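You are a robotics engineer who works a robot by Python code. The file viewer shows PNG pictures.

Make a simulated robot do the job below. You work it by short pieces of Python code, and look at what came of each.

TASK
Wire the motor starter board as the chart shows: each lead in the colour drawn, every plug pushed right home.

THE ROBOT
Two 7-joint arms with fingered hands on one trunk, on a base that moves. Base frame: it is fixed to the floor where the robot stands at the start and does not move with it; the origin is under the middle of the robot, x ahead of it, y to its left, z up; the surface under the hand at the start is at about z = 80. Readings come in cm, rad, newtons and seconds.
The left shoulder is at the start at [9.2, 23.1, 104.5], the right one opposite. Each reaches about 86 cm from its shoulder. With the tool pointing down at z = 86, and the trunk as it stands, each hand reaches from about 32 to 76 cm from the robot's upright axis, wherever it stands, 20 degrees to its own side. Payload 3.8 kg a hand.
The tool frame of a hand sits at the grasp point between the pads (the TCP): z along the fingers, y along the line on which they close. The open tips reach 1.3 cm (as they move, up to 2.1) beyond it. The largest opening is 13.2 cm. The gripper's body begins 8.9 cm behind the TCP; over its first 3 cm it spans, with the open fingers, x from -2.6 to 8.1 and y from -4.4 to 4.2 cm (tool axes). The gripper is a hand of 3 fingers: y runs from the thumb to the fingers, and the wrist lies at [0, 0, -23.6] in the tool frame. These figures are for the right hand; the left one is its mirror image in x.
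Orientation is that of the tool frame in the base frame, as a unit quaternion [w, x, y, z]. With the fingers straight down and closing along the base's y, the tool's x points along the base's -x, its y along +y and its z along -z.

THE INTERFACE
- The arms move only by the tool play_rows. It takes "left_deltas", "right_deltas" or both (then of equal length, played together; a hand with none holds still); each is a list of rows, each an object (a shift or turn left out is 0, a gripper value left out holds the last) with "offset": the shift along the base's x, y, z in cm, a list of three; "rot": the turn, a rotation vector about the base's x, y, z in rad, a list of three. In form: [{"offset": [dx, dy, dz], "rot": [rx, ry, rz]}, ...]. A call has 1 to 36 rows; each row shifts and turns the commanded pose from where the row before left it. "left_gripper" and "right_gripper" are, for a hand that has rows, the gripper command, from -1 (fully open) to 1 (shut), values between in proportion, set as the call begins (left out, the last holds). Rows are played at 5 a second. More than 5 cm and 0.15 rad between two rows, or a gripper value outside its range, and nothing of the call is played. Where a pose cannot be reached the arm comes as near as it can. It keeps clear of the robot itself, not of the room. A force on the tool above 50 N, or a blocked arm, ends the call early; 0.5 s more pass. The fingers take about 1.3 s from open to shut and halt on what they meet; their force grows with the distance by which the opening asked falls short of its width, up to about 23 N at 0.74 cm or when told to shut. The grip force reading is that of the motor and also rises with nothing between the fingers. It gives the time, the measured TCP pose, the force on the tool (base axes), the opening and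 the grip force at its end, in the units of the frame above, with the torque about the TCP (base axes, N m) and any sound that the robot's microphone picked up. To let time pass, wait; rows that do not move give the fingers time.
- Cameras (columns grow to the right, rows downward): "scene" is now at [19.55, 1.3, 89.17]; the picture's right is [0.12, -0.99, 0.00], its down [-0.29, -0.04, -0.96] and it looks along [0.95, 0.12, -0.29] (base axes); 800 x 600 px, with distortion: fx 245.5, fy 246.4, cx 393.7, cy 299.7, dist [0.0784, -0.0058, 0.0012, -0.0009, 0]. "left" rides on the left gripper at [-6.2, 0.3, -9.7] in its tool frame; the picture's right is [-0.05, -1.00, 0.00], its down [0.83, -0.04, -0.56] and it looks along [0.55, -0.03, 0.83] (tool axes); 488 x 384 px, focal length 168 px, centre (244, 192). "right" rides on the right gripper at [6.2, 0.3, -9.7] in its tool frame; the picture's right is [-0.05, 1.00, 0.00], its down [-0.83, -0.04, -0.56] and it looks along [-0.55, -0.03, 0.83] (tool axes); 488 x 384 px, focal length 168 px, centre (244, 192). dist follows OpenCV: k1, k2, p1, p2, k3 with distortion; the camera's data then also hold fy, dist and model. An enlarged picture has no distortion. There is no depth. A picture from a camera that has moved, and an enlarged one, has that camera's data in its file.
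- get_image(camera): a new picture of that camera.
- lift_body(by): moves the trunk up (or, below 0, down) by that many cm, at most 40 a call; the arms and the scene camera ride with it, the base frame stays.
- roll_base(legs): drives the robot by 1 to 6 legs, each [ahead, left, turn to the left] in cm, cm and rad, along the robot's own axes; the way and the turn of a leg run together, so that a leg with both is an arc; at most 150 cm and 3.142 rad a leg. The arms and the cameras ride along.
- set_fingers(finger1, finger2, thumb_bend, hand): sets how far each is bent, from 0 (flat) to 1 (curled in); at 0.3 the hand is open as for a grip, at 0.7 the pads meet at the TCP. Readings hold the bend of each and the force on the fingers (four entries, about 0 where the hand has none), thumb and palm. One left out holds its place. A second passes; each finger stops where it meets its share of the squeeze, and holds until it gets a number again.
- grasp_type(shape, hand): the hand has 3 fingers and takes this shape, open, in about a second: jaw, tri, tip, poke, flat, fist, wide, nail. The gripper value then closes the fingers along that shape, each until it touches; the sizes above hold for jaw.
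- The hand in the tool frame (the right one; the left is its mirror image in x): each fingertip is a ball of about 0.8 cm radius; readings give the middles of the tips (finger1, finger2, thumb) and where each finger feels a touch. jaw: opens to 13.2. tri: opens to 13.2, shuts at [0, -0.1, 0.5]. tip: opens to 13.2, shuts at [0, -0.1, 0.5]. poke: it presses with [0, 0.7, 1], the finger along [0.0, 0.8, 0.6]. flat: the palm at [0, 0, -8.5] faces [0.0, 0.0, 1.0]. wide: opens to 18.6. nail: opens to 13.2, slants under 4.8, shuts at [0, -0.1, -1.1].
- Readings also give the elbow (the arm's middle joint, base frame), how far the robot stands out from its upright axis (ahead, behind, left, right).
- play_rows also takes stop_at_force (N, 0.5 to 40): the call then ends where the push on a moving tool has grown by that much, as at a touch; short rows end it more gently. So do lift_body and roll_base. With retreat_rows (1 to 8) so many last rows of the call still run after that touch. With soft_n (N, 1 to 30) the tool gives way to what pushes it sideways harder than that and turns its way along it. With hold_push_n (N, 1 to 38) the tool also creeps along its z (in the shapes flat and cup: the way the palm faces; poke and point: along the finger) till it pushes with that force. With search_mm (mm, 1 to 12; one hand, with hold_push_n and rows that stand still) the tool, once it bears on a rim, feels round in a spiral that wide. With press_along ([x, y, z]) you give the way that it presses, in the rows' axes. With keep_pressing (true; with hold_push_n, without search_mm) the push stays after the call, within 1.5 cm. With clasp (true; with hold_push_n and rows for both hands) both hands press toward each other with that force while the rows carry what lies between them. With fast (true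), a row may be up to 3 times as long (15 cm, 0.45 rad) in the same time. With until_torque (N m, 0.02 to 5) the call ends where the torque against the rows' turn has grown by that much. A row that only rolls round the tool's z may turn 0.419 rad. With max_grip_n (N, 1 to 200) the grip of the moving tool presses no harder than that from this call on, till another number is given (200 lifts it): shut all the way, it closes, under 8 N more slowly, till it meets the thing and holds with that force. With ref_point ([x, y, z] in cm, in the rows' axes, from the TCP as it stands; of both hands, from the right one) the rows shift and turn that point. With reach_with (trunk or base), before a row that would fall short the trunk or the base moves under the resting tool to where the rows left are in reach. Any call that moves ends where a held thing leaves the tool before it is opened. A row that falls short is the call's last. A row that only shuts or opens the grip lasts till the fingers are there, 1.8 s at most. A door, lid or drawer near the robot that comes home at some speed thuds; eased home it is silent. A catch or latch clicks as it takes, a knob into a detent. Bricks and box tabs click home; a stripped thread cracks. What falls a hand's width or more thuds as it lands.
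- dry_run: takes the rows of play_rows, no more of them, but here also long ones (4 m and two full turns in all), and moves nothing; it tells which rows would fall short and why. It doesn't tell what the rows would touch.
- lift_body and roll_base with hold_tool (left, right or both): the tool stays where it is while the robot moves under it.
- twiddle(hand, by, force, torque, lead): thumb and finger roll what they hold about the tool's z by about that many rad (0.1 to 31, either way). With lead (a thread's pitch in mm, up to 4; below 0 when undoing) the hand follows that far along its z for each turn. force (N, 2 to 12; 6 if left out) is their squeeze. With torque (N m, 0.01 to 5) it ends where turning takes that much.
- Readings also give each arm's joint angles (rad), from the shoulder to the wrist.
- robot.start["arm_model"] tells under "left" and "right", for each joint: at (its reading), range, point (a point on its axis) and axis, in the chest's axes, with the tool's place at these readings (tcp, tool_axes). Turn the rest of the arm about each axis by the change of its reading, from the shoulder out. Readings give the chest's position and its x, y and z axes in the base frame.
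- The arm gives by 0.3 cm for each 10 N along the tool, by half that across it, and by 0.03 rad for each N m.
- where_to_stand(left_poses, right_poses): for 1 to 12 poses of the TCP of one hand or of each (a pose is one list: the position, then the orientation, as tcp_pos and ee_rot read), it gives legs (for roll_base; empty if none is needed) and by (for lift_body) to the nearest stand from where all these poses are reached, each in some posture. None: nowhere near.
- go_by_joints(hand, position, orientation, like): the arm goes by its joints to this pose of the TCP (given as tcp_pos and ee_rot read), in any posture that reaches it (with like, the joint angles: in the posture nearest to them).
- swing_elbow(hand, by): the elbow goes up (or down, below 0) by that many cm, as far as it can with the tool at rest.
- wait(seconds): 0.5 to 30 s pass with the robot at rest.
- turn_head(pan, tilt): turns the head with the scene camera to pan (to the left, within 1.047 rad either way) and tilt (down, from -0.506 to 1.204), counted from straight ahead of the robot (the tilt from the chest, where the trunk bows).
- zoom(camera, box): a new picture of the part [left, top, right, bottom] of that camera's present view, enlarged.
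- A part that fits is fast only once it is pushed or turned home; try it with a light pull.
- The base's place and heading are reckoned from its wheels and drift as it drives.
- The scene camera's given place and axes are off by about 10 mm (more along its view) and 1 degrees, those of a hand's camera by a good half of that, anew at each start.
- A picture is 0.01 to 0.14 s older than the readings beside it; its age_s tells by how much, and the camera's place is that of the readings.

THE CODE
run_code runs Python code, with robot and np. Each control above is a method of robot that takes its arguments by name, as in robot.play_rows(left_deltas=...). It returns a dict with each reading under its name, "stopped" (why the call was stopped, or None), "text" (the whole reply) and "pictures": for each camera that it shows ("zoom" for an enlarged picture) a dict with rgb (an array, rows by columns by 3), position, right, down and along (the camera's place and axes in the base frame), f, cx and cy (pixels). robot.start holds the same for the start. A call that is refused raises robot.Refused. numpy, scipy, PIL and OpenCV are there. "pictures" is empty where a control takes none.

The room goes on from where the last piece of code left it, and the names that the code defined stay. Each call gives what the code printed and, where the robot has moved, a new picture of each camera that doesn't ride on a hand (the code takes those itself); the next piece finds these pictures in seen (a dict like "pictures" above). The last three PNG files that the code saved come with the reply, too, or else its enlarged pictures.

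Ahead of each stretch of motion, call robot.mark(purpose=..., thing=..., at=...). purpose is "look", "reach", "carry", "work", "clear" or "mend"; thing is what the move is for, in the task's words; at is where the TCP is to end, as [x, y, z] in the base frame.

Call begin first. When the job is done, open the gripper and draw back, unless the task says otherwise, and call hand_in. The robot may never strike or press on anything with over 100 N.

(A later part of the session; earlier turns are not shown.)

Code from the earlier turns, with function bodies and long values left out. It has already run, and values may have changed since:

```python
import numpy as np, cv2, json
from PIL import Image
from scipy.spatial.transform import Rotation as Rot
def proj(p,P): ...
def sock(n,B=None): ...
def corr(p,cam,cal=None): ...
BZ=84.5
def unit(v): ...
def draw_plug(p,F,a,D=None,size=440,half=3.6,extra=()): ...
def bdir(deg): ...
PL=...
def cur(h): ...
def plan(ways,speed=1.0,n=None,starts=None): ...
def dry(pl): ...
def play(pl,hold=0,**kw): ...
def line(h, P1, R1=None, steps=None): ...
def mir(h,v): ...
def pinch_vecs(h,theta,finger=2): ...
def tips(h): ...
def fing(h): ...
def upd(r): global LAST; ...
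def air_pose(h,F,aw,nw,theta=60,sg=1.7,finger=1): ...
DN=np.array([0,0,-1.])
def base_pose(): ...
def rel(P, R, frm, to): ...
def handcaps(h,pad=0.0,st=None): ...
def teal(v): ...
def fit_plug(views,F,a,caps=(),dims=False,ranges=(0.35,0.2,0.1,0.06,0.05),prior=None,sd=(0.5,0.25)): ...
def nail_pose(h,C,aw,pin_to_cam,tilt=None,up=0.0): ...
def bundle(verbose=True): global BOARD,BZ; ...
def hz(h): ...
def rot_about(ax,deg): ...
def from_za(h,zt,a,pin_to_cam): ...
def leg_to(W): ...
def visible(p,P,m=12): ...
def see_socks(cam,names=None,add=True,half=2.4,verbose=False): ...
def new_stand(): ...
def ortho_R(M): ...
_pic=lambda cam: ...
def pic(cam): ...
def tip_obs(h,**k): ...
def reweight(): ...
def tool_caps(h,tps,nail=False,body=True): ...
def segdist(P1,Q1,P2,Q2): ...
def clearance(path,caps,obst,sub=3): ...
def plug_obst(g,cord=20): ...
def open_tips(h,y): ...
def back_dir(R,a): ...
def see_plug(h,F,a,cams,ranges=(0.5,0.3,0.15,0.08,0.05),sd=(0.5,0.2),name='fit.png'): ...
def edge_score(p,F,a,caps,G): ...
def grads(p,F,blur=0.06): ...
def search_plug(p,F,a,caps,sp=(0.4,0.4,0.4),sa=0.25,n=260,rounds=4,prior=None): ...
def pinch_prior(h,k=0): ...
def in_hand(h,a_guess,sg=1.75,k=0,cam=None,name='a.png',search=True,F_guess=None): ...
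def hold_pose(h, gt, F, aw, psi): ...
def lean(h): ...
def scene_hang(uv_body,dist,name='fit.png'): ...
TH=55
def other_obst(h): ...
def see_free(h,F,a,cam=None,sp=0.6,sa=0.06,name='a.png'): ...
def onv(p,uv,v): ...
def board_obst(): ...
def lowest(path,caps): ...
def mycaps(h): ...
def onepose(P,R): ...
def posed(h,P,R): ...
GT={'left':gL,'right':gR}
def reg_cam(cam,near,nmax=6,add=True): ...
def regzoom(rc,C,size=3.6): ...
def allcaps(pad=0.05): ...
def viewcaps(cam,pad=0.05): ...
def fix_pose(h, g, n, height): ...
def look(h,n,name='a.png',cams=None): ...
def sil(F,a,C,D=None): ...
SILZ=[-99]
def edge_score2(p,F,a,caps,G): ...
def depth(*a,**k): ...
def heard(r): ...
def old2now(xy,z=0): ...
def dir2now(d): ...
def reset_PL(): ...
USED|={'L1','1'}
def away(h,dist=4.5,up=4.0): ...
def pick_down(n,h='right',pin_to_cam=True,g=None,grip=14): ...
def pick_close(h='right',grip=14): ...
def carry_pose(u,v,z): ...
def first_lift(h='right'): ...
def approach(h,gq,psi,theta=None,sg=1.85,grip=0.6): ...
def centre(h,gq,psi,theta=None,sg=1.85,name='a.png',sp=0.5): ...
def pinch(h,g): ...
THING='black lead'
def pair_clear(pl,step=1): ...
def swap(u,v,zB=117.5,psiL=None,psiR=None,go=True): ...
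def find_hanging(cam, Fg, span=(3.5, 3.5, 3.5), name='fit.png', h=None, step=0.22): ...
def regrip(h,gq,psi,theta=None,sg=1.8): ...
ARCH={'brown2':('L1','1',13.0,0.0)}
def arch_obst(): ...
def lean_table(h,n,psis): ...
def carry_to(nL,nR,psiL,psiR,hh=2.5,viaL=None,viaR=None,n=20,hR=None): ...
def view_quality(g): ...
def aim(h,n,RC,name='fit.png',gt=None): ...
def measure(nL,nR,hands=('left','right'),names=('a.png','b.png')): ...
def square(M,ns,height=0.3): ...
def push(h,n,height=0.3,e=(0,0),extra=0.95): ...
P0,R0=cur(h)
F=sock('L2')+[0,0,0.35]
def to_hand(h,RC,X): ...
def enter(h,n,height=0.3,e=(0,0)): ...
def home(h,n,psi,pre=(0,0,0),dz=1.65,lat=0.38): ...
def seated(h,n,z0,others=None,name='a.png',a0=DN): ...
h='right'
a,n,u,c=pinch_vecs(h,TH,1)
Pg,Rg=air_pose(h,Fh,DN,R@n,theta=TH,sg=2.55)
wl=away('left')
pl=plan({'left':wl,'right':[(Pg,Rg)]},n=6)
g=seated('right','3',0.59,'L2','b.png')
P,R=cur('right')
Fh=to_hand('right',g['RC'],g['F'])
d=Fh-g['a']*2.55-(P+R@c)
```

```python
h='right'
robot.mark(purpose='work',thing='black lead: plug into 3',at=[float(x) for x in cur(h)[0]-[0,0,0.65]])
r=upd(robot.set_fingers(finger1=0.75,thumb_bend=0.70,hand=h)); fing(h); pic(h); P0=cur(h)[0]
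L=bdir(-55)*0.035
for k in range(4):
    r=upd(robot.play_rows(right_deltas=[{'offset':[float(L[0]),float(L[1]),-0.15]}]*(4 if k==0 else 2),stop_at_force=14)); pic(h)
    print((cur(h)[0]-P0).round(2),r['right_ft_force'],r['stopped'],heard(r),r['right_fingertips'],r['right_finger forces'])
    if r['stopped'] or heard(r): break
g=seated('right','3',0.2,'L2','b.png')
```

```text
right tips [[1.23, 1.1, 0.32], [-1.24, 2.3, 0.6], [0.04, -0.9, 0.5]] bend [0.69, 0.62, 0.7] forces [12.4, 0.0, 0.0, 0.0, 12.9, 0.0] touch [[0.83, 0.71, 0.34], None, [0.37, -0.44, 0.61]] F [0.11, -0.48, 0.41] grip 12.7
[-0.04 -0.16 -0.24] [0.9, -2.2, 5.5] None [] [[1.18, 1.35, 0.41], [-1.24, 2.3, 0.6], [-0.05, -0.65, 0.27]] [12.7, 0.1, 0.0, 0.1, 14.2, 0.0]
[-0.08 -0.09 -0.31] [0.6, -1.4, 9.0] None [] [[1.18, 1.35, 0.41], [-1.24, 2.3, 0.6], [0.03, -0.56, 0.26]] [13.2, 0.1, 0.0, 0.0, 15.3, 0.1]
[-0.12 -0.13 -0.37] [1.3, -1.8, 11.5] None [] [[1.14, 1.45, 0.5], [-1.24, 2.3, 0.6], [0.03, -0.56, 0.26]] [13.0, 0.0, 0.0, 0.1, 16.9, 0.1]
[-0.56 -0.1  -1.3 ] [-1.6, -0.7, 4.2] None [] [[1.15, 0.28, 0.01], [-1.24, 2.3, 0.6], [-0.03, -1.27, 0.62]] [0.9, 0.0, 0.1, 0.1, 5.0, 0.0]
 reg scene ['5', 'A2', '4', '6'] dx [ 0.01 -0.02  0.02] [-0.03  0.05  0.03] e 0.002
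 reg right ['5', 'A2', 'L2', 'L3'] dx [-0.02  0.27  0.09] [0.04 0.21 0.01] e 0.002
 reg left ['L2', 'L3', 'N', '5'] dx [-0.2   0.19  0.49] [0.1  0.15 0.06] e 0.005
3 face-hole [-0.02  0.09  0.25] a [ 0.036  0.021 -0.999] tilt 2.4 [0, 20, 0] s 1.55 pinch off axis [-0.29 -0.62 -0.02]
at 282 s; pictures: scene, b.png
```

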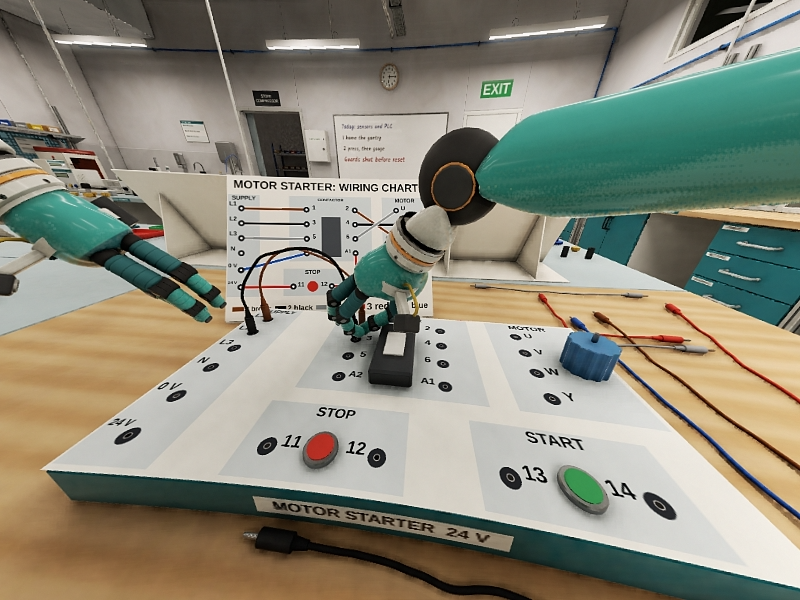

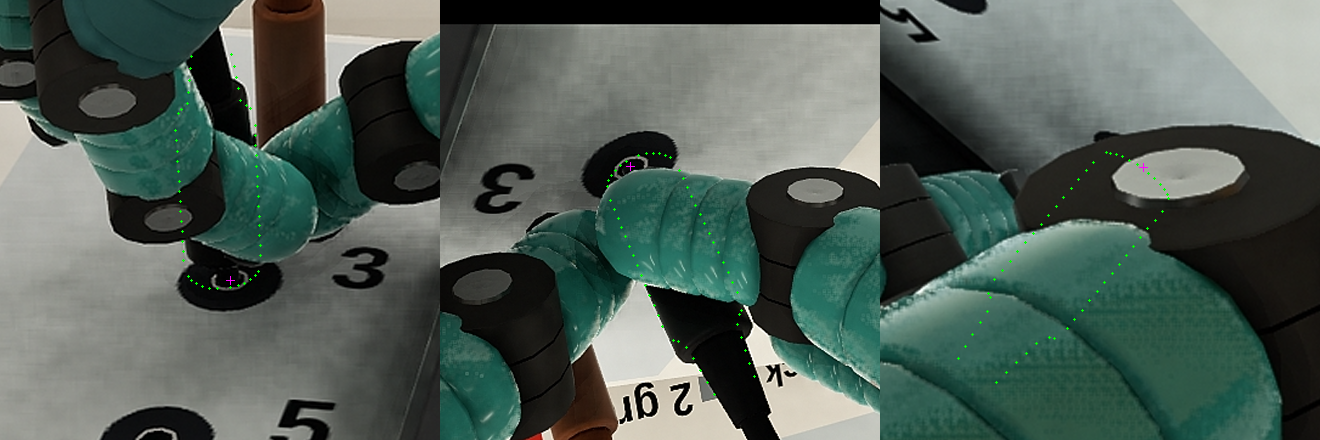

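```python
h='right'; pic(h); P,R=cur(h)
print([k for k in LAST if k.startswith('right')])
RC=g['RC']; Fh=to_hand(h,RC,sock('3')+[0,0,0.55]); print(Fh)
Pg,Rg=air_pose(h,Fh,DN,R@n,theta=TH,sg=1.85); print(Pg-P, P0, P)
off=np.array([0.25,-0.12,-0.2])
robot.mark(purpose='mend',thing='black lead: take the plug in socket 3 by its body',at=[float(x) for x in Pg])
r=play(line(h,Pg-off,Rg,[0.0,0.3,0.7,1.0]),hold=2,right_gripper=0.6)
g=seated('right','3',0.55,'L2','b.png')
P,R=cur('right'); Fh=to_hand('right',g['RC'],g['F']); d=Fh-g['a']*1.85-(P+R@c); print('off (a,n,u)',np.round([d@(R@a),d@(R@n),d@(R@u)],2))
print(r['text'])
```

```text
['right_tcp_pos', 'right_ee_rot', 'right_ft_force', 'right_torque', 'right_gripper_width', 'right_finger_force', 'right_shape', 'right_bend', 'right_finger forces', 'right_fingertips', 'right_touch', 'right_joint angles', 'right_elbow', "right joints allow a turn about the tool's z of"]
[62.3408033  41.96028486 85.03662456]
[0.49180676 0.06294892 0.64206468] [62.79501066 41.85325052 88.23729252] [62.23661109 41.75414334 86.93256487]
right at [62.69 41.79 87.53] off [ 0.21 -0.15 -0.24] ang 0.36 F [-0.1, 0.64, 1.1] q [ 1.4   0.52 -1.28  1.51  1.2  -0.87 -0.72]
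 reg scene ['3', '5', 'A2', '4'] dx [ 0.02 -0.01  0.01] [-0.01  0.04  0.04] e 0.001
 reg right ['3', '5', 'A2', 'L2'] dx [-0.13  0.15 -0.02] [0.   0.1  0.03] e 0.004
 reg left ['L2', 'L3', 'N', '5'] dx [-0.2   0.19  0.48] [0.1  0.15 0.06] e 0.005
3 face-hole [0.01 0.03 0.58] a [-0.002 -0.017 -1.   ] tilt 1.0 [56, 57, 0] s 1.84 pinch off axis [-0.18 -0.21  0.  ]
off (a,n,u) [-0.03 -0.2  -0.03]
clock: 283.5
left_tcp_pos: [62.23, 61.57, 90.75]
left_ee_rot: [0.245, 0.91, -0.287, 0.173]
left_ft_force: [-1.0, -0.4, -0.1]
left_mean force: [0.16, -0.44, -0.11]
left_torque: [-0.01, -0.02, 0.0]
left_gripper_width: 2.76
left_finger_force: 0.1
left_shape: jaw
left_bend: [0.62, 0.62, 0.62]
left_finger forces: [0.1, 0.0, 0.0, 0.0, 0.0, 0.0]
left_fingertips: [[-1.24, 2.13, 0.49], [1.23, 2.2, 0.46], [0.04, -2.3, 0.42]]
left_joint angles: [0.915, 1.482, -0.951, 1.805, -1.227, 0.827, 1.501]
left_elbow: [34.73, 92.11, 117.45]
right_tcp_pos: [62.69, 41.79, 87.53]
right_ee_rot: [0.215, -0.13, 0.945, 0.21]
right_ft_force: [-0.1, 0.4, 0.8]
right_mean force: [-0.1, 0.64, 1.1]
right_torque: [0.0, -0.02, 0.01]
right_gripper_width: 2.63
right_finger_force: 0.0
right_shape: jaw
right_bend: [0.62, 0.62, 0.62]
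right_finger forces: [0.0, 0.0, 0.1, 0.0, 0.4, 0.0]
right_fingertips: [[1.22, 2.15, 0.46], [-1.19, 2.13, 0.45], [0.02, -2.51, 0.4]]
right_touch: [-, -, [0.49, -3.89, -0.81]]
right_joint angles: [1.396, 0.524, -1.278, 1.511, 1.204, -0.874, -0.724]
right_elbow: [37.44, 6.74, 110.34]
right joints allow a turn about the tool's z of: [4.538, -2.443]
trunk travel left (down, up): [-47.4, 0.7]
robot x, y, heading: [10.17, 41.75, -0.189]
stands out: [55.1, 28.0, 60.7, 35.4]
chest position: [8.55, 42.05, 117.73]
chest axes: [[0.9699, -0.1846, -0.1591], [0.187, 0.9824, 0.0], [0.1563, -0.0297, 0.9873]]
head pan, tilt: [0.101, 0.45]
at 283 s; pictures: scene, b.png
```

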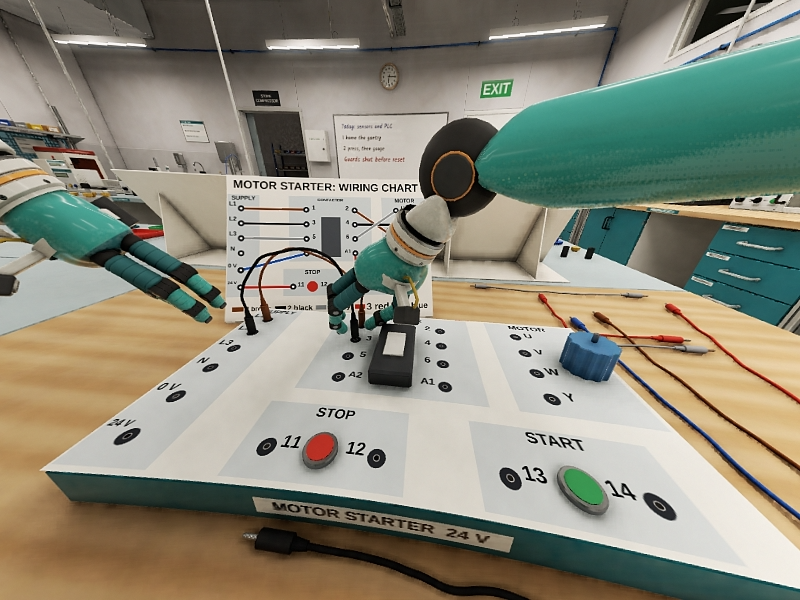

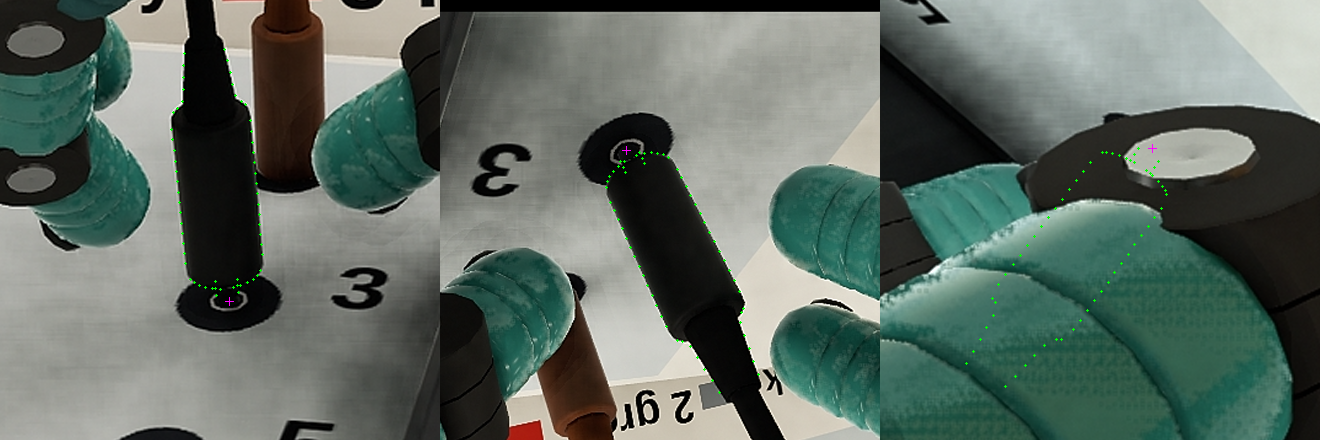

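```python
h='right'; P,R=cur(h)
dP=(R@n)*(-0.25)+[0,0,0.12]
robot.mark(purpose='work',thing='black lead: plug into 3',at=[float(x) for x in P-[0,0,0.6]])
r=upd(robot.play_rows(right_deltas=[{'offset':[float(x)/2 for x in dP]}]*2+[{}]*2)); print(r['right_mean force'],r['right_touch'])
r=upd(robot.set_fingers(finger1=0.76,thumb_bend=0.70,hand=h)); fing(h); pic(h); P0,R0=cur(h)
nw=unit((R0@n)*[1,1,0]); uw=unit((R0@u)*[1,1,0]); cmd=np.zeros(3); LOG=[]
F=np.array(r.get('right_mean force',r['right_ft_force']))
for k in range(7):
    dz=0.4 if k==0 else 0.27
    du=-0.33*dz+np.clip(0.12*(F@uw),-0.2,0.2); dn=0.15*dz+np.clip(0.04*(F@nw),-0.08,0.08)
    d=uw*du+nw*dn+[0,0,-dz]; cmd+=d
    r=upd(robot.play_rows(right_deltas=[{'offset':[float(x)/2 for x in d]}]*2+[{}]*2)); pic(h); F=np.array(r['right_mean force']); dp=cur(h)[0]-P0
    T=tips(h); cc=T[2]+(T[0]-T[2])*0.53-P0
    print('cmd u,n,z',np.round([cmd@uw,cmd@nw,cmd[2]],2),'tcp',np.round([dp@uw,dp@nw,dp[2]],2),'pinch',np.round([cc@uw,cc@nw,cc[2]],2),'F',np.round([F@uw,F@nw,F[2]],1),heard(r),r['right_fingertips'][::2],r['right_finger forces'][::4],r['right_touch'])
    if r['stopped'] or heard(r) or F[2]>12.5 or r['right_finger forces'][0]<9: break
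g=seated('right','3',0.3,'L2','b.png')
```

```text
Traceback (most recent call last):
  File "code116", line 4, in <module>
    r=upd(robot.play_rows(right_deltas=[{'offset':[float(x)/2 for x in dP]}]*2+[{}]*2)); print(r['right_mean force'],r['right_touch'])
                                                                                                                     ~^^^^^^^^^^^^^^^
KeyError: 'right_touch'
at 284 s; pictures: scene
```

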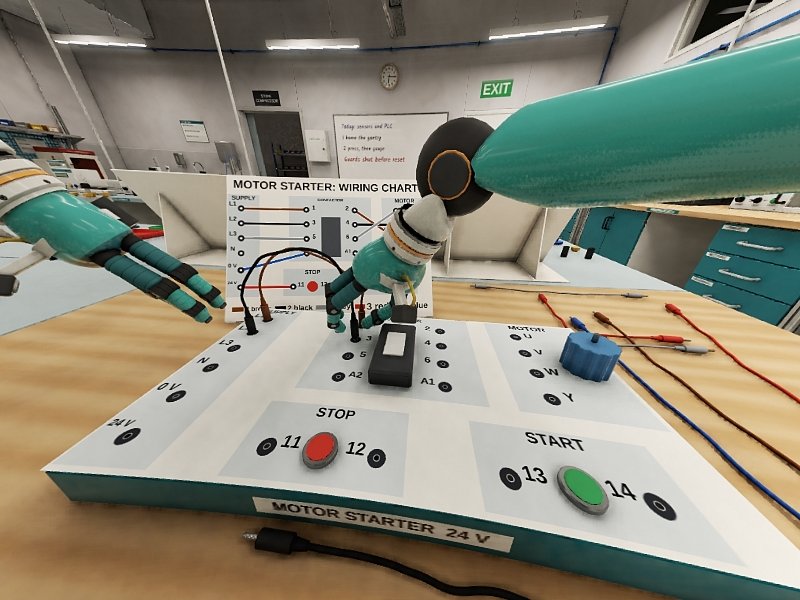

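```python
r=upd(robot.set_fingers(finger1=0.76,thumb_bend=0.70,hand=h)); fing(h); pic(h); P0,R0=cur(h)
nw=unit((R0@n)*[1,1,0]); uw=unit((R0@u)*[1,1,0]); cmd=np.zeros(3); LOG=[]
F=np.array(r.get('right_mean force',r['right_ft_force'])); T=tips(h); cc0=T[2]+(T[0]-T[2])*0.53
print('F',np.round([F@uw,F@nw,F[2]],1), 'pinch-hole',cc0-Fh)
for k in range(7):
    dz=0.4 if k==0 else 0.27
    du=-0.33*dz+np.clip(0.12*(F@uw),-0.2,0.2); dn=0.15*dz+np.clip(0.04*(F@nw),-0.08,0.08)
    d=uw*du+nw*dn+[0,0,-dz]; cmd+=d
    r=upd(robot.play_rows(right_deltas=[{'offset':[float(x)/2 for x in d]}]*2+[{}]*2)); pic(h); F=np.array(r['right_mean force']); dp=cur(h)[0]-P0
    T=tips(h); cc=T[2]+(T[0]-T[2])*0.53-cc0
    print('cmd u,n,z',np.round([cmd@uw,cmd@nw,cmd[2]],2),'tcp',np.round([dp@uw,dp@nw,dp[2]],2),'pinch',np.round([cc@uw,cc@nw,cc[2]],2),'F',np.round([F@uw,F@nw,F[2]],1),heard(r),r['right_fingertips'][::2],r['right_finger forces'][::4],r.get('right_touch'))
    if r['stopped'] or heard(r) or F[2]>12.5 or r['right_finger forces'][0]<9: break
g=seated('right','3',0.3,'L2','b.png')
```

```text
right tips [[1.17, 1.0, 0.17], [-1.19, 2.13, 0.45], [0.04, -1.06, 0.51]] bend [0.7, 0.62, 0.7] forces [16.4, 0.1, 0.1, 0.0, 18.1, 0.0] touch [[0.88, 0.56, 0.2], None, [0.34, -0.49, 0.44]] F [1.01, -0.68, 0.18] grip 17.0
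F [-1.2 -0.2  0.2] pinch-hole [-0.00717962 -0.10813255  1.90926426]
cmd u,n,z [-0.28  0.05 -0.4 ] tcp [-0.13 -0.09 -0.12] pinch [ 0.02 -0.16 -0.05] F [-0.2  0.6  3. ] [] [[1.13, 1.13, 0.26], [0.07, -0.83, 0.39]] [16.8, 16.7] [[0.94, 0.7, 0.22], None, [0.35, -0.31, 0.4]]
cmd u,n,z [-0.38  0.11 -0.67] tcp [-0.16 -0.04 -0.06] pinch [ 0.04 -0.12  0.06] F [0.9 1.2 6.2] [] [[1.14, 1.25, 0.19], [0.07, -0.83, 0.39]] [17.5, 16.8] [[0.92, 0.72, 0.21], None, [0.32, -0.27, 0.41]]
cmd u,n,z [-0.37  0.2  -0.94] tcp [-0.17  0.08 -0.34] pinch [ 0.06 -0.09 -0.19] F [0.1 0.5 7.9] [] [[1.14, 1.3, 0.22], [-0.07, -0.72, 0.41]] [17.3, 17.4] [[0.86, 0.73, 0.24], None, [0.31, -0.21, 0.41]]
cmd u,n,z [-0.44  0.26 -1.21] tcp [-0.24  0.1  -0.65] pinch [ 0.03  0.01 -0.43] F [0.8 0.5 8.3] [] [[1.14, 1.3, 0.22], [0.02, -0.67, 0.22]] [17.5, 16.8] [[0.92, 0.88, 0.23], None, [0.32, -0.2, 0.35]]
cmd u,n,z [-0.43  0.32 -1.48] tcp [-0.22  0.21 -0.77] pinch [ 0.05  0.12 -0.55] F [-0.2 -0.5  9. ] ['heard: snap'] [[1.14, 1.3, 0.22], [0.02, -0.67, 0.22]] [17.3, 17.4] [[0.93, 0.9, 0.21], None, [0.27, -0.18, 0.4]]
 reg scene ['3', '5', 'A2', '4'] dx [ 0.02 -0.01  0.01] [-0.02  0.04  0.03] e 0.001
 reg right ['3', '5', 'A2', 'L2'] dx [-0.09  0.14  0.11] [ 0.08  0.11 -0.05] e 0.003
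 reg left ['L2', 'L3', 'N', '5'] dx [-0.2   0.2   0.48] [0.1  0.15 0.05] e 0.005
3 face-hole [-0.22 -0.13 -0.13] a [-0.15  -0.105 -0.983] tilt 10.6 [27, 44, 0] s 2.01 pinch off axis [-0.12 -0.11  0.03]
at 290 s; pictures: scene, b.png
```

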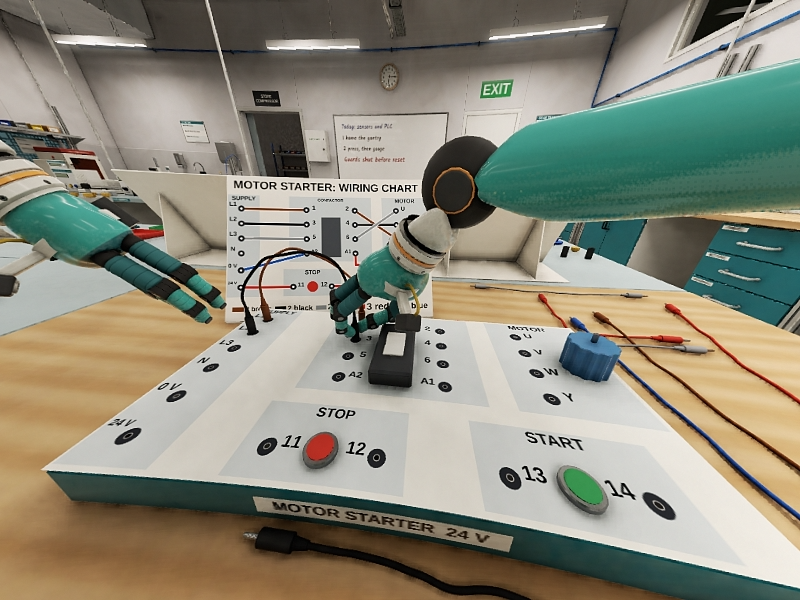

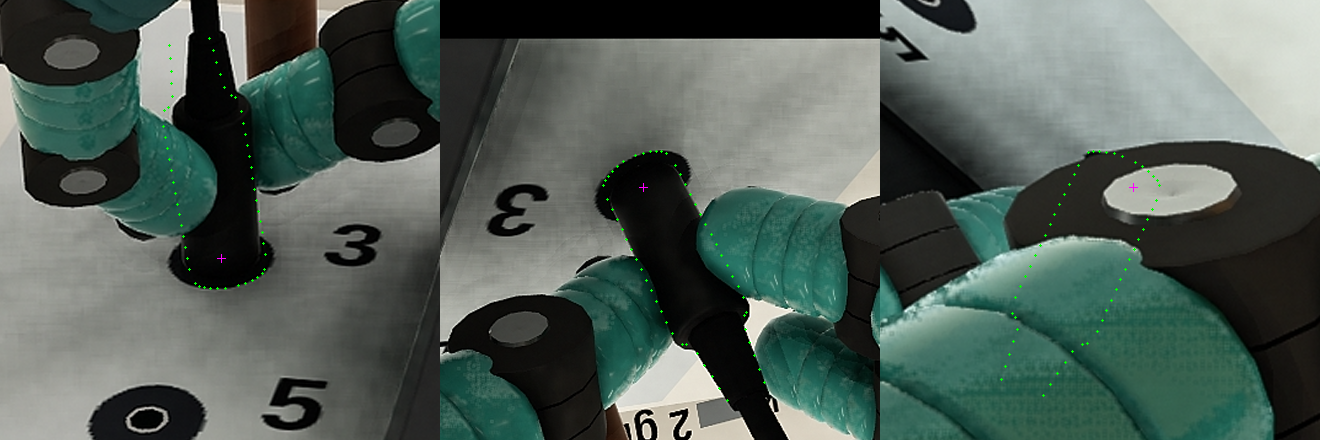

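```python
def axes(h):
    P,R=cur(h); a,n,u,c=pinch_vecs(h,TH,1); return unit((R@u)*[1,1,0]),unit((R@n)*[1,1,0])
def tug(h,n):
    F=np.array(LAST.get(h+'_mean force',LAST[h+'_ft_force'])) if h+'_ft_force' in LAST else None
    uw,nw=axes(h); df=F[2]+2.6; d=uw*0.03*df*0.8-nw*0.03*df*0.8+[0,0,0.085*df]
    robot.mark(purpose='work',thing=f'{THING}: light pull on the plug in {n}',at=[float(x) for x in cur(h)[0]+[0,0,0.3]])
    z0=cur(h)[0][2]; r=upd(robot.play_rows(**{h+'_deltas':[{'offset':[float(x)/3 for x in d]}]*3+[{}]*2})); pic(h); F=np.array(r[h+'_mean force'])
    print(h,n,'pull F(u,n,z)',np.round([F@uw,F@nw,F[2]],1),'rose',round(cur(h)[0][2]-z0,2),heard(r),r[h+'_finger forces'][::4]); return F[2]
f=tug('right','3'); look('right','3','a.png')
wr=away('right'); pl=plan({'right':wr},n=6)
print(clearance(pl['right'],tool_caps('right',open_tips('right',2.1)),board_obst()), clearance(pl['right'],tool_caps('right',open_tips('right',2.1)),arch_obst()), dry(pl))
```

```text
right 3 pull F(u,n,z) [-0.1  1.2 -0.7] rose 0.25 [] [15.3, 15.3]
(-0.07, {'row': np.float64(0.0), 'cap': 11, 'ob': 2}) (2.71, {'row': np.float64(0.7), 'cap': 10, 'ob': 7}) every row is in reach
at 291 s; pictures: scene, a.png
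```

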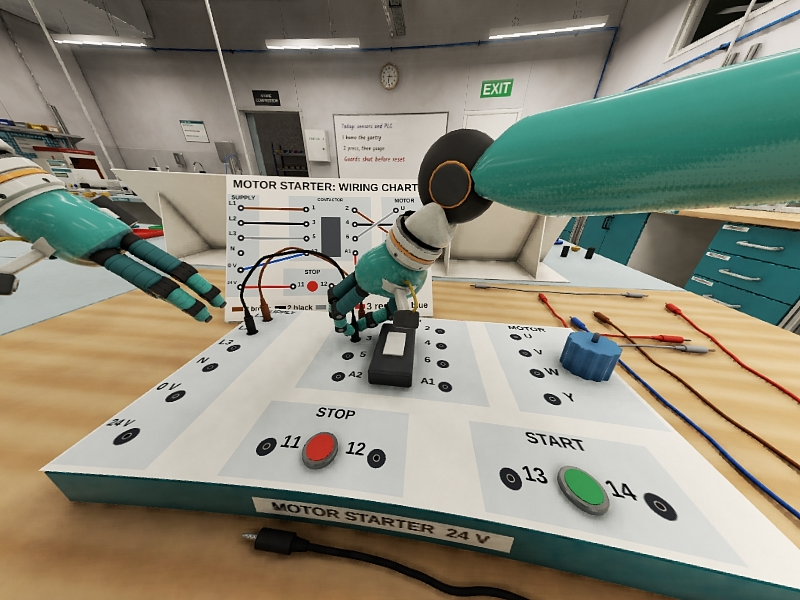

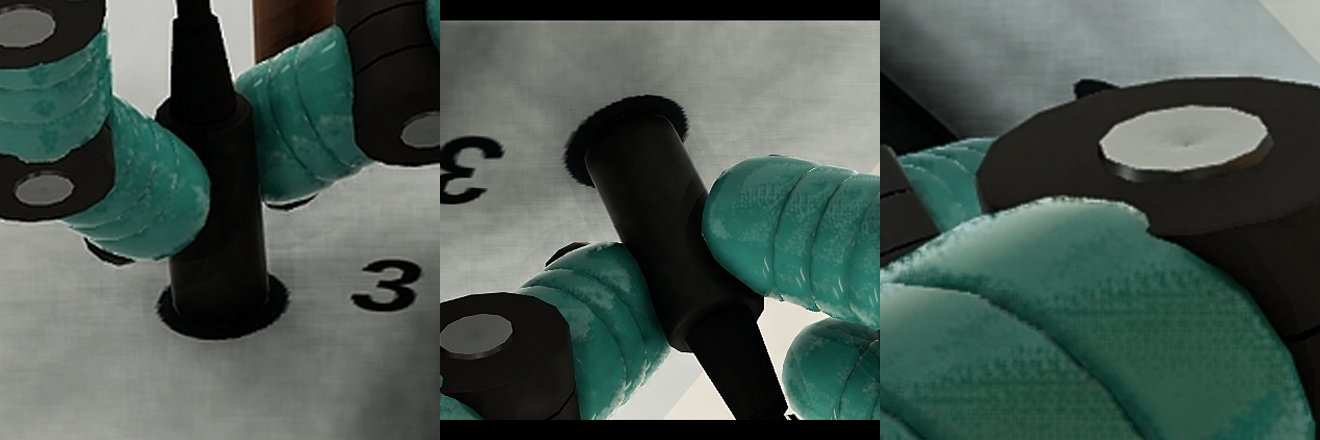

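```python
r=upd(robot.play_rows(right_deltas=[{'offset':[0.0,0.0,0.14]}]*2+[{}]*2)); print(r['right_mean force'],heard(r)); pic('right')
look('right','3','a.png')
wr=away('right'); pl=plan({'right':wr},n=6)
print(clearance(pl['right'],tool_caps('right',open_tips('right',1.75)),board_obst()))
robot.mark(purpose='clear',thing='black lead',at=[float(x) for x in wr[-1][0]])
r=play(pl,right_gripper=0.66); fing('right')
USED|={'L2','3'}; ARCH['black2']=('L2','3',13.0,0.0)
look('right','3','b.png')
print(PL, ARCH)
```

```text
[-1.14, -1.03, -2.44] []
(0.45, {'row': np.float64(0.0), 'cap': 11, 'ob': 2})
right at [58.64 40.41 91.41] off [-0.16  0.04  0.09] ang 0.11 F [-0.6, -0.9, 0.8] q [ 1.4   0.65 -1.24  1.75  1.17 -0.96 -0.59]
right tips [[1.19, 1.88, 0.49], [-1.15, 1.94, 0.49], [-0.01, -1.95, 0.38]] bend [0.63, 0.63, 0.64] forces [0.1, 0.0, 0.0, 0.1, 0.0, 0.0] touch None F [-0.6, -0.9, 0.8] grip 0.0
{'brown2': (array([ 74.29863244, -29.30213082]), array([ 0.92663418, -0.37582221])), 'black2': (array([ 34.64944164, -16.06435822]), array([-0.97779343,  0.20729295])), 'red3': (array([45.16548762, -9.98768048]), array([-0.91816096,  0.3943101 ])), 'brown1': (array([39.40963324, -0.56058441]), array([-0.97909821,  0.19459368])), 'blue': (array([37.33591786,  5.04920208]), array([-0.98419194,  0.17461735])), 'red1': (array([50.04703315,  7.38961831]), array([-0.96886384,  0.24454623])), 'grey1': (array([ 63.15262788, -12.77206284]), array([-0.18459379, -0.9791451 ])), 'red2': (array([ 66.05447182, -12.38566696]), array([-0.15464101, -0.98928568])), 'grey2R': (array([ 83.80175304, -23.66901793]), array([-0.20459357, -0.97905131])), 'grey2L': (array([91.76064329, 10.19403075]), array([0.20459357, 0.97905131])), 'black1R': ((34.6, 13.5), (-0.21, -0.98)), 'black1L': ((42.3, 46.8), (0.2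, 0.98)), 'red1n': ((50.4, 8.1), (-0.98, 0.2)), 'brown2n': (array([ 40.41682939, -23.10898212]), array([-0.98183925,  0.18652162])), 'floor': (array([ 4.51157738, 29.23922136]), array([ 0.89194585, -0.25225147])), 'black1': (array([34.2725305 , 12.86365394]), array([-0.21459346, -0.97900442]))} {'brown2': ('L1', '1', 13.0, 0.0), 'black2': ('L2', '3', 13.0, 0.0)}
at 294 s; pictures: scene, a.png, b.png
```

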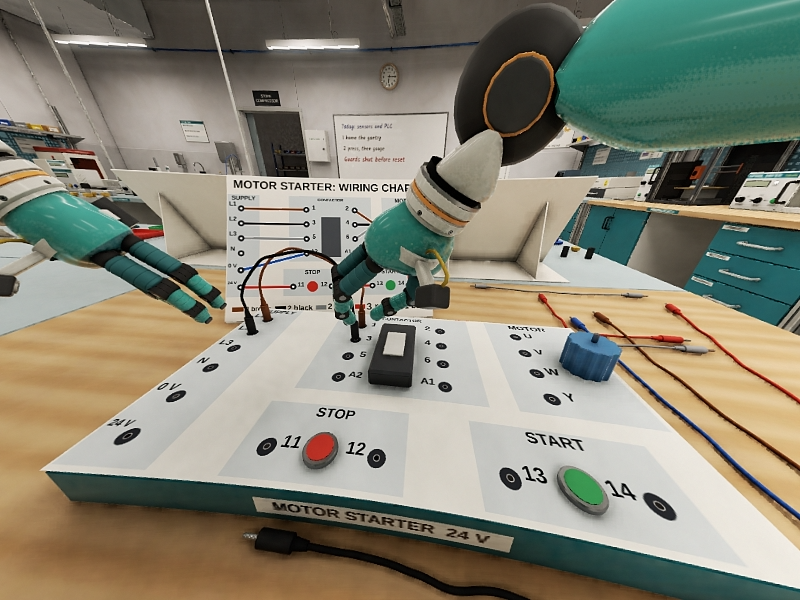

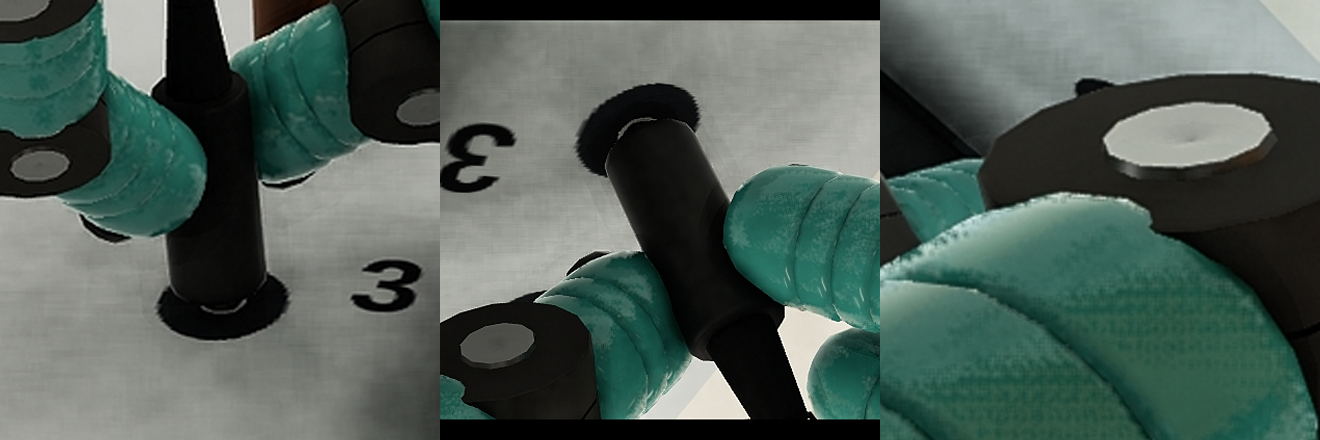

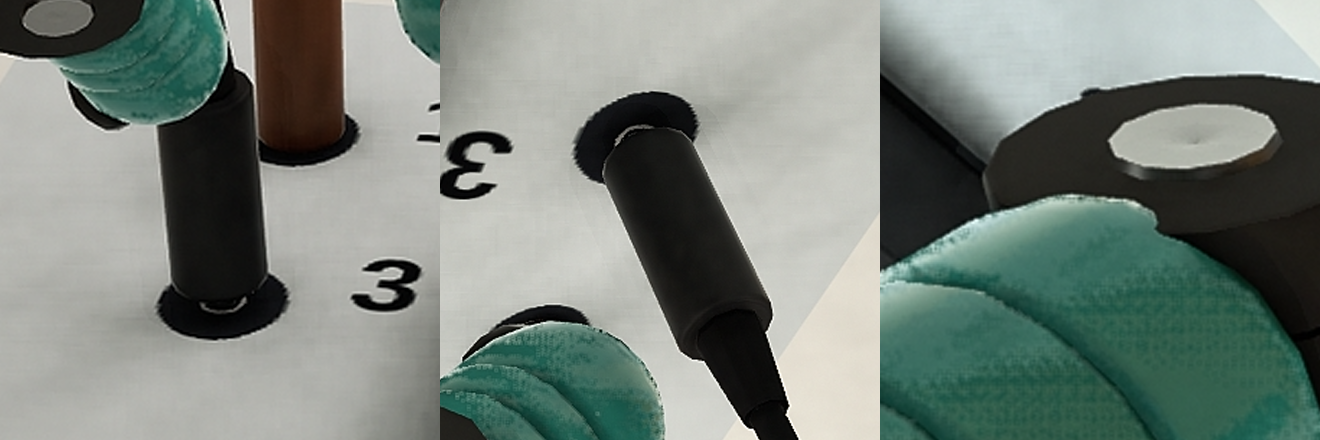

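```python
USED-={'3'}
h='right'; g=seated('right','3',0.3,'L2','b.png'); P,R=cur(h); a,n,u,c=pinch_vecs(h,TH,1)
Fh=to_hand(h,g['RC'],sock('3')+[0,0,0.3]); print(Fh)
Pg,Rg=air_pose(h,np.array([62.45,42.05,85.03-0.55+0.3]),DN,bdir(-55),theta=TH,sg=2.0); print(Pg,Pg-P)
d=back_dir(Rg,DN); pl=plan({h:[(Pg+d*1.5+[0,0,1.6],Rg),(Pg,Rg)]},n=7)
cp=tool_caps(h,open_tips(h,1.9)); print(clearance(pl[h],cp,board_obst()),clearance(pl[h],cp,[(Fh,Fh+[0,0,2.3],0.6),(Fh,Fh+[0,0,6],0.3)]))
```

```text
reg scene ['3', '5', 'A2', '4'] dx [ 0.01 -0.    0.01] [-0.01  0.05  0.04] e 0.0
 reg right ['3', '5', 'A2', '4'] dx [-0.06  0.12 -0.02] [ 0.   -0.06 -0.05] e 0.002
 reg left ['L3', 'N', '5', 'A2'] dx [-0.09  0.2   0.37] [0.16 0.12 0.11] e 0.004
3 face-hole [-0.01  0.01  0.35] a [ 0.022 -0.013 -1.   ] tilt 1.5 [40, 54, 0] s 6.04 pinch off axis [-3.99 -1.59 -0.07]
[62.47907781 42.09118055 84.89145765]
[62.83183789 41.89204752 87.46800499] [ 4.07137667  1.47368559 -4.05776869]
(0.4, {'row': np.float64(7.0), 'cap': 11, 'ob': 2}) (0.35, {'row': np.float64(6.0), 'cap': 6, 'ob': 1})
at 294 s; pictures: b.png
```

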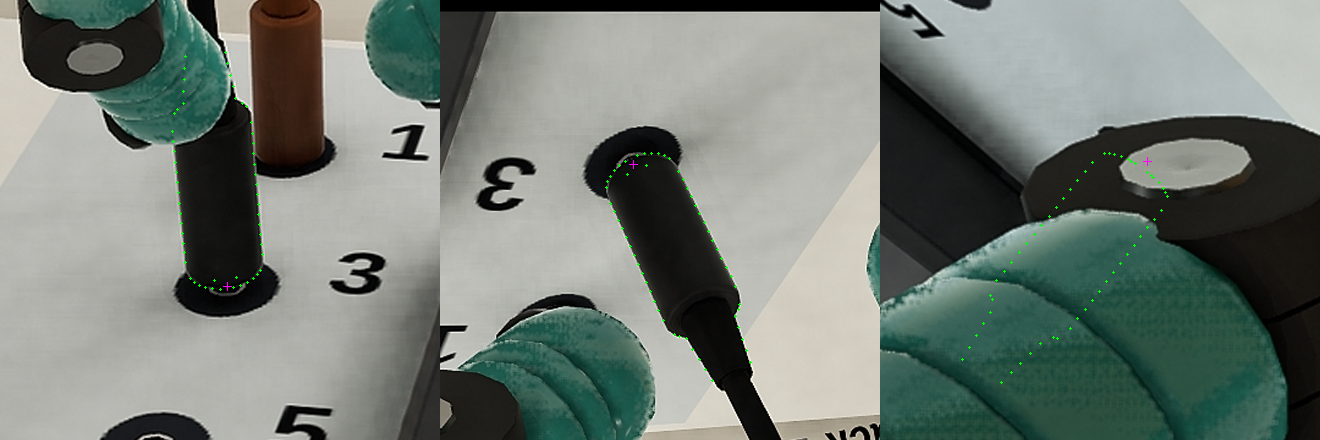

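```python
robot.mark(purpose='mend',thing='black lead: the plug in socket 3, freed by the pull',at=[float(x) for x in Pg])
r=play(pl,hold=2)
g=seated('right','3',0.35,'L2','b.png')
P,R=cur('right'); Fh=to_hand('right',g['RC'],g['F']); d=Fh-g['a']*1.95-(P+R@c); print('off (a,n,u)',np.round([d@(R@a),d@(R@n),d@(R@u)],2)); fing(h)
```

```text
right at [62.62 41.8  87.44] off [-0.21 -0.09 -0.03] ang 0.39 F [0.0, 0.34, -0.27] q [ 1.4   0.52 -1.28  1.52  1.15 -0.88 -0.65]
 reg scene ['3', '5', 'A2', '4'] dx [ 0.01 -0.01  0.01] [-0.02  0.04  0.04] e 0.001
 reg right ['3', '5', 'A2', 'L3'] dx [-0.04  0.15 -0.03] [0.02 0.13 0.08] e 0.004
 reg left ['L3', 'N', '5', 'A2'] dx [-0.09  0.21  0.37] [0.17 0.12 0.1 ] e 0.005
3 face-hole [-0.01  0.01  0.35] a [ 0.025 -0.009 -1.   ] tilt 1.5 [51, 54, 0] s 1.85 pinch off axis [-0.   -0.06  0.  ]
off (a,n,u) [-0.16 -0.05  0.08]
right tips [[1.19, 1.88, 0.49], [-1.15, 1.94, 0.49], [-0.01, -1.95, 0.38]] bend [0.63, 0.63, 0.64] forces [0.0, 0.0, 0.0, 0.0, 0.1, 0.0] touch None F [0.0, 0.34, -0.27] grip 0.1
at 296 s; pictures: scene, b.png
```

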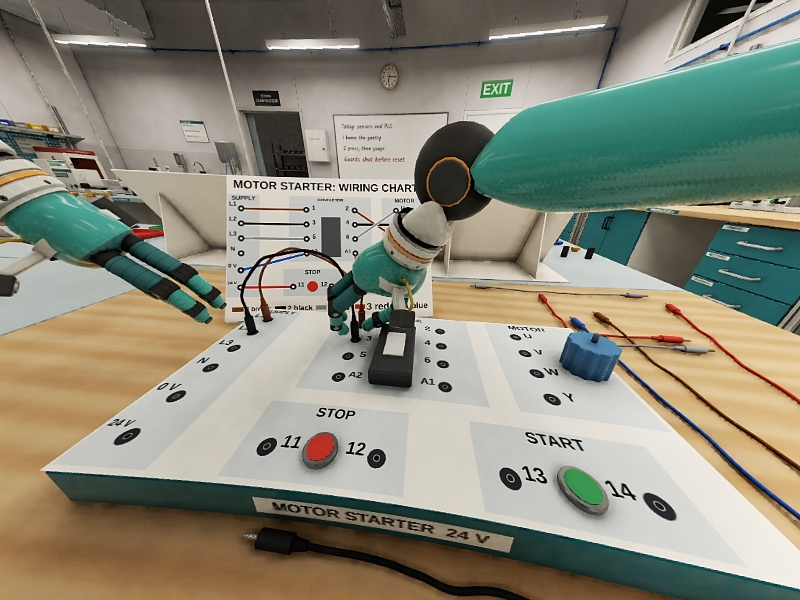

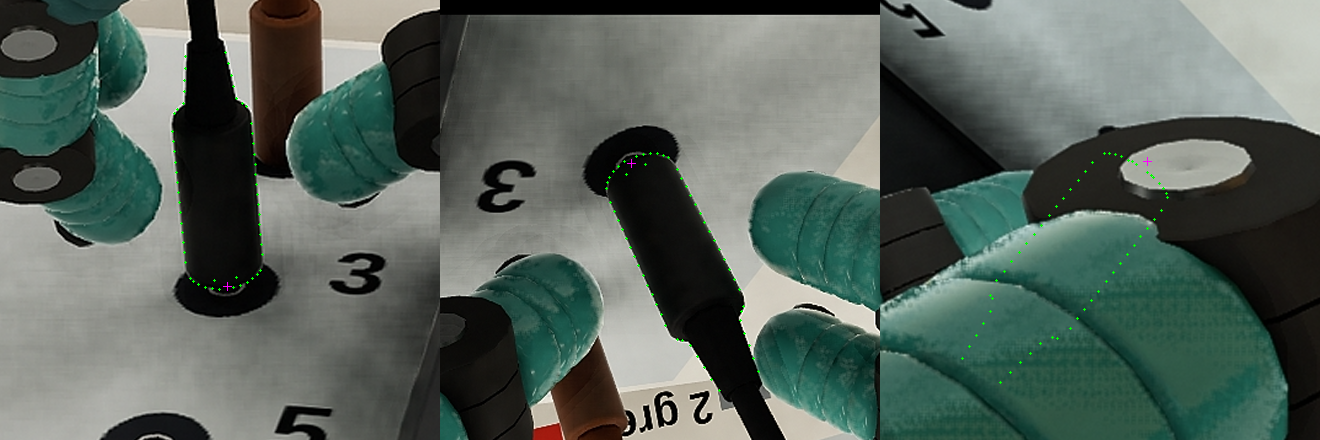

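```python
r=upd(robot.set_fingers(finger1=0.76,thumb_bend=0.70,hand=h)); fing(h); pic(h); P0,R0=cur(h); uw,nw=axes(h)
F=np.array(r['right_mean force']); print(np.round([F@uw,F@nw,F[2]],1))
d=uw*np.clip(0.12*(F@uw),-0.2,0.2)
robot.mark(purpose='mend',thing='black lead: lift the plug clear of socket 3',at=[float(x) for x in P0+[0,0,1.4]])
r=upd(robot.play_rows(right_deltas=[{'offset':[float(d[0]),float(d[1]),0.25]}]+[{'offset':[0,0,0.25]}]*2)); pic(h); print((cur(h)[0]-P0).round(2),r['right_ft_force'],heard(r))
r=upd(robot.play_rows(right_deltas=[{'offset':[0,0,0.22]}]*3+[{}]*2)); pic(h); print((cur(h)[0]-P0).round(2),r['right_mean force'],heard(r)); fing(h)
GT[h]=in_hand(h,DN,sg=1.85)['t']
M=measure('L3','3',hands=('right',))
```

```text
right tips [[1.18, 1.2, 0.2], [-1.15, 1.94, 0.49], [0.05, -0.85, 0.46]] bend [0.7, 0.63, 0.7] forces [13.8, 0.1, 0.0, 0.1, 14.8, 0.1] touch [[0.82, 0.7, 0.34], None, [0.25, -0.43, 0.53]] F [-0.11, -0.14, -0.07] grip 13.9
[-0.   0.2 -0.1]
[0.03 0.04 0.84] [0.2, 0.0, 0.9] ['heard: pop']
[0.14 0.08 1.46] [-0.08, 0.11, -0.62] []
right tips [[1.18, 1.2, 0.2], [-1.15, 1.94, 0.49], [0.0, -0.82, 0.44]] bend [0.69, 0.63, 0.7] forces [14.5, 0.1, 0.0, 0.1, 14.1, 0.0] touch [[0.83, 0.68, 0.2], None, [0.25, -0.35, 0.41]] F [-0.08, 0.11, -0.62] grip 14.1
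right in hand: F [62.49 42.16 86.37] a [-0.149 -0.097 -0.984] tool [ 1.4  -0.37  1.93] [ 0.598 -0.371  0.711] [62] 0.37 s -1.85 off [ 0.33 -0.06 -0.31] a.u -0.09 theta 45
 reg scene ['L3', '3', '5', 'N'] dx [ 0.01 -0.01  0.02] [-0.02  0.06  0.03] e 0.001
 reg left ['L3', 'N', '5', 'A2'] dx [-0.1   0.21  0.37] [0.16 0.12 0.11] e 0.004
 reg right ['3', '5', 'L3', 'N'] dx [-0.1   0.2  -0.04] [0.01 0.2  0.04] e 0.002
right 3 tip-hole [0.11 0.09 0.55] tilt 0.8 [ 0.012 -0.007] ['scene', 'right'] [(26, 0.005), (29, 0.002)] True tool [ 1.32 -0.34  1.93] [ 0.453 -0.346  0.822]
at 300 s; pictures: scene, a.png, b.png
```

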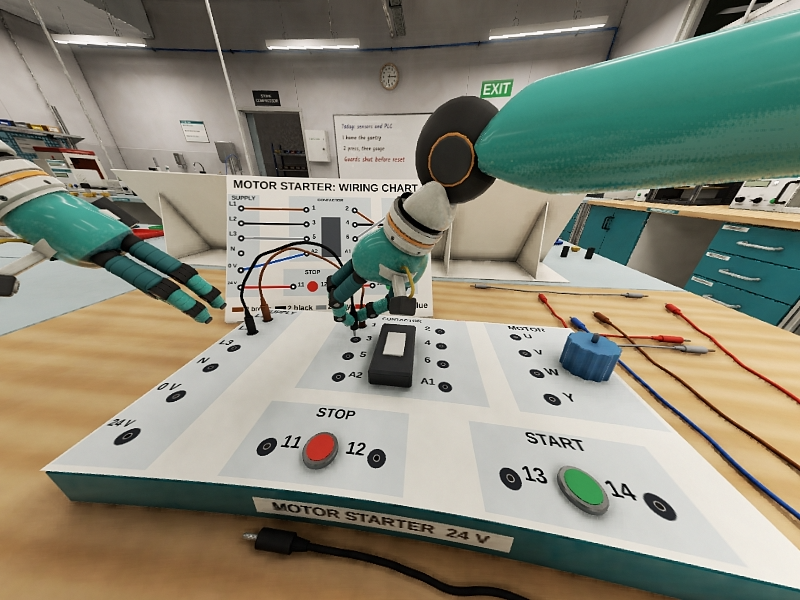

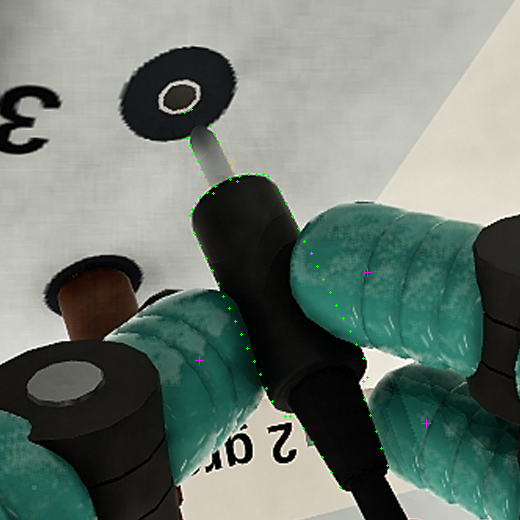

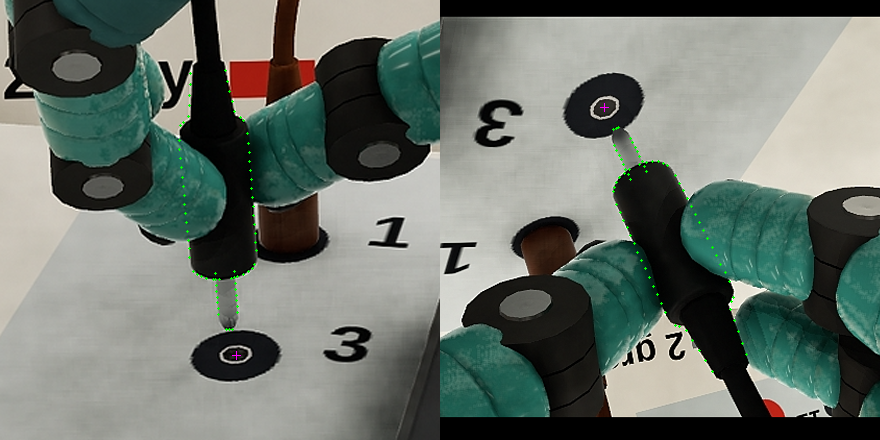

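```python
def fuv(h,r=None):
    r=LAST if r is None else r; uw,nw=axes(h); F=np.array(r.get(h+'_mean force',r[h+'_ft_force'])); return np.array([F@uw,F@nw,F[2]])
def pinch_pt(h): T=tips(h); return T[2]+(T[0]-T[2])*0.53
def rowsof(d,k): return [{'offset':[float(x)/k for x in d]}]*k
def seat(h,n,height,e=(0,0),fmin=10.5):
    pic(h); uw,nw=axes(h); c0=pinch_pt(h); k=h+'_deltas'; V=lambda du,dn,dz: uw*du+nw*dn+[0,0,-dz]
    robot.mark(purpose='work',thing=f'{THING}: plug into {n}',at=[float(x) for x in cur(h)[0]-[0,0,height+1.4]])
    def rep(tag,r):
        pic(h); d=pinch_pt(h)-c0; f=fuv(h,r); print(h,n,tag,'pinch moved',np.round([d@uw,d@nw],2),'gap~',round(height+1.37+d[2],2),'F',f.round(1),r['stopped'],heard(r),r[h+'_finger forces'][::4]); return f
    rows=rowsof([-e[0],-e[1],-max(height-0.2,0.05)],2)+rowsof([0,0,-(height+0.62-max(height-0.2,0.05))],4)+rowsof(V(-0.06,0.06,0.38),2)+[{}]*2
    r=upd(robot.play_rows(**{k:rows},stop_at_force=5.5)); f=rep('entry',r)
    if r['stopped']: return False
    fb=lambda f:(np.clip(0.12*f[0],-0.2,0.2),np.clip(0.04*f[1],-0.08,0.08))
    b=fb(f); df=max(8.5-f[2],2)
    rows=rowsof(V(-0.035*df+b[0],0.03*df+b[1],0.095*df),3)+rowsof(V(0,0,0.58),3)+rowsof(V(-0.05,0.04,0.2),1)+[{}]*2
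    r=upd(robot.play_rows(**{k:rows})); f=rep('push',r); snap=any('snap' in x for x in heard(r))
    for it in range(3):
        if (snap and f[2]>fmin-1) or f[2]>13 or r[h+'_finger forces'][0]<9 or r['stopped']: break
        b=fb(f); r=upd(robot.play_rows(**{k:rowsof(V(-0.04+b[0],0.03+b[1],0.27),2)+[{}]*2})); f=rep('more',r); snap|=any('snap' in x for x in heard(r))
    return snap
ok=seat('right','3',M['right']['err'][2],M['right']['err'][:2]); look('right','3','a.png')
```

```text
right 3 entry pinch moved [0.01 0.24] gap~ 0.73 F [ 0.8 -0.3  4.9] None [] [14.7, 14.3]
right 3 push pinch moved [0.02 0.24] gap~ 0.23 F [-2.  -0.2 12.7] None [] [14.9, 16.9]
right 3 more pinch moved [-0.28  0.36] gap~ -0.13 F [ 5.8 -1.2 16.6] None ['heard: snap'] [6.8, 18.7]
at 306 s; pictures: scene, a.png
```

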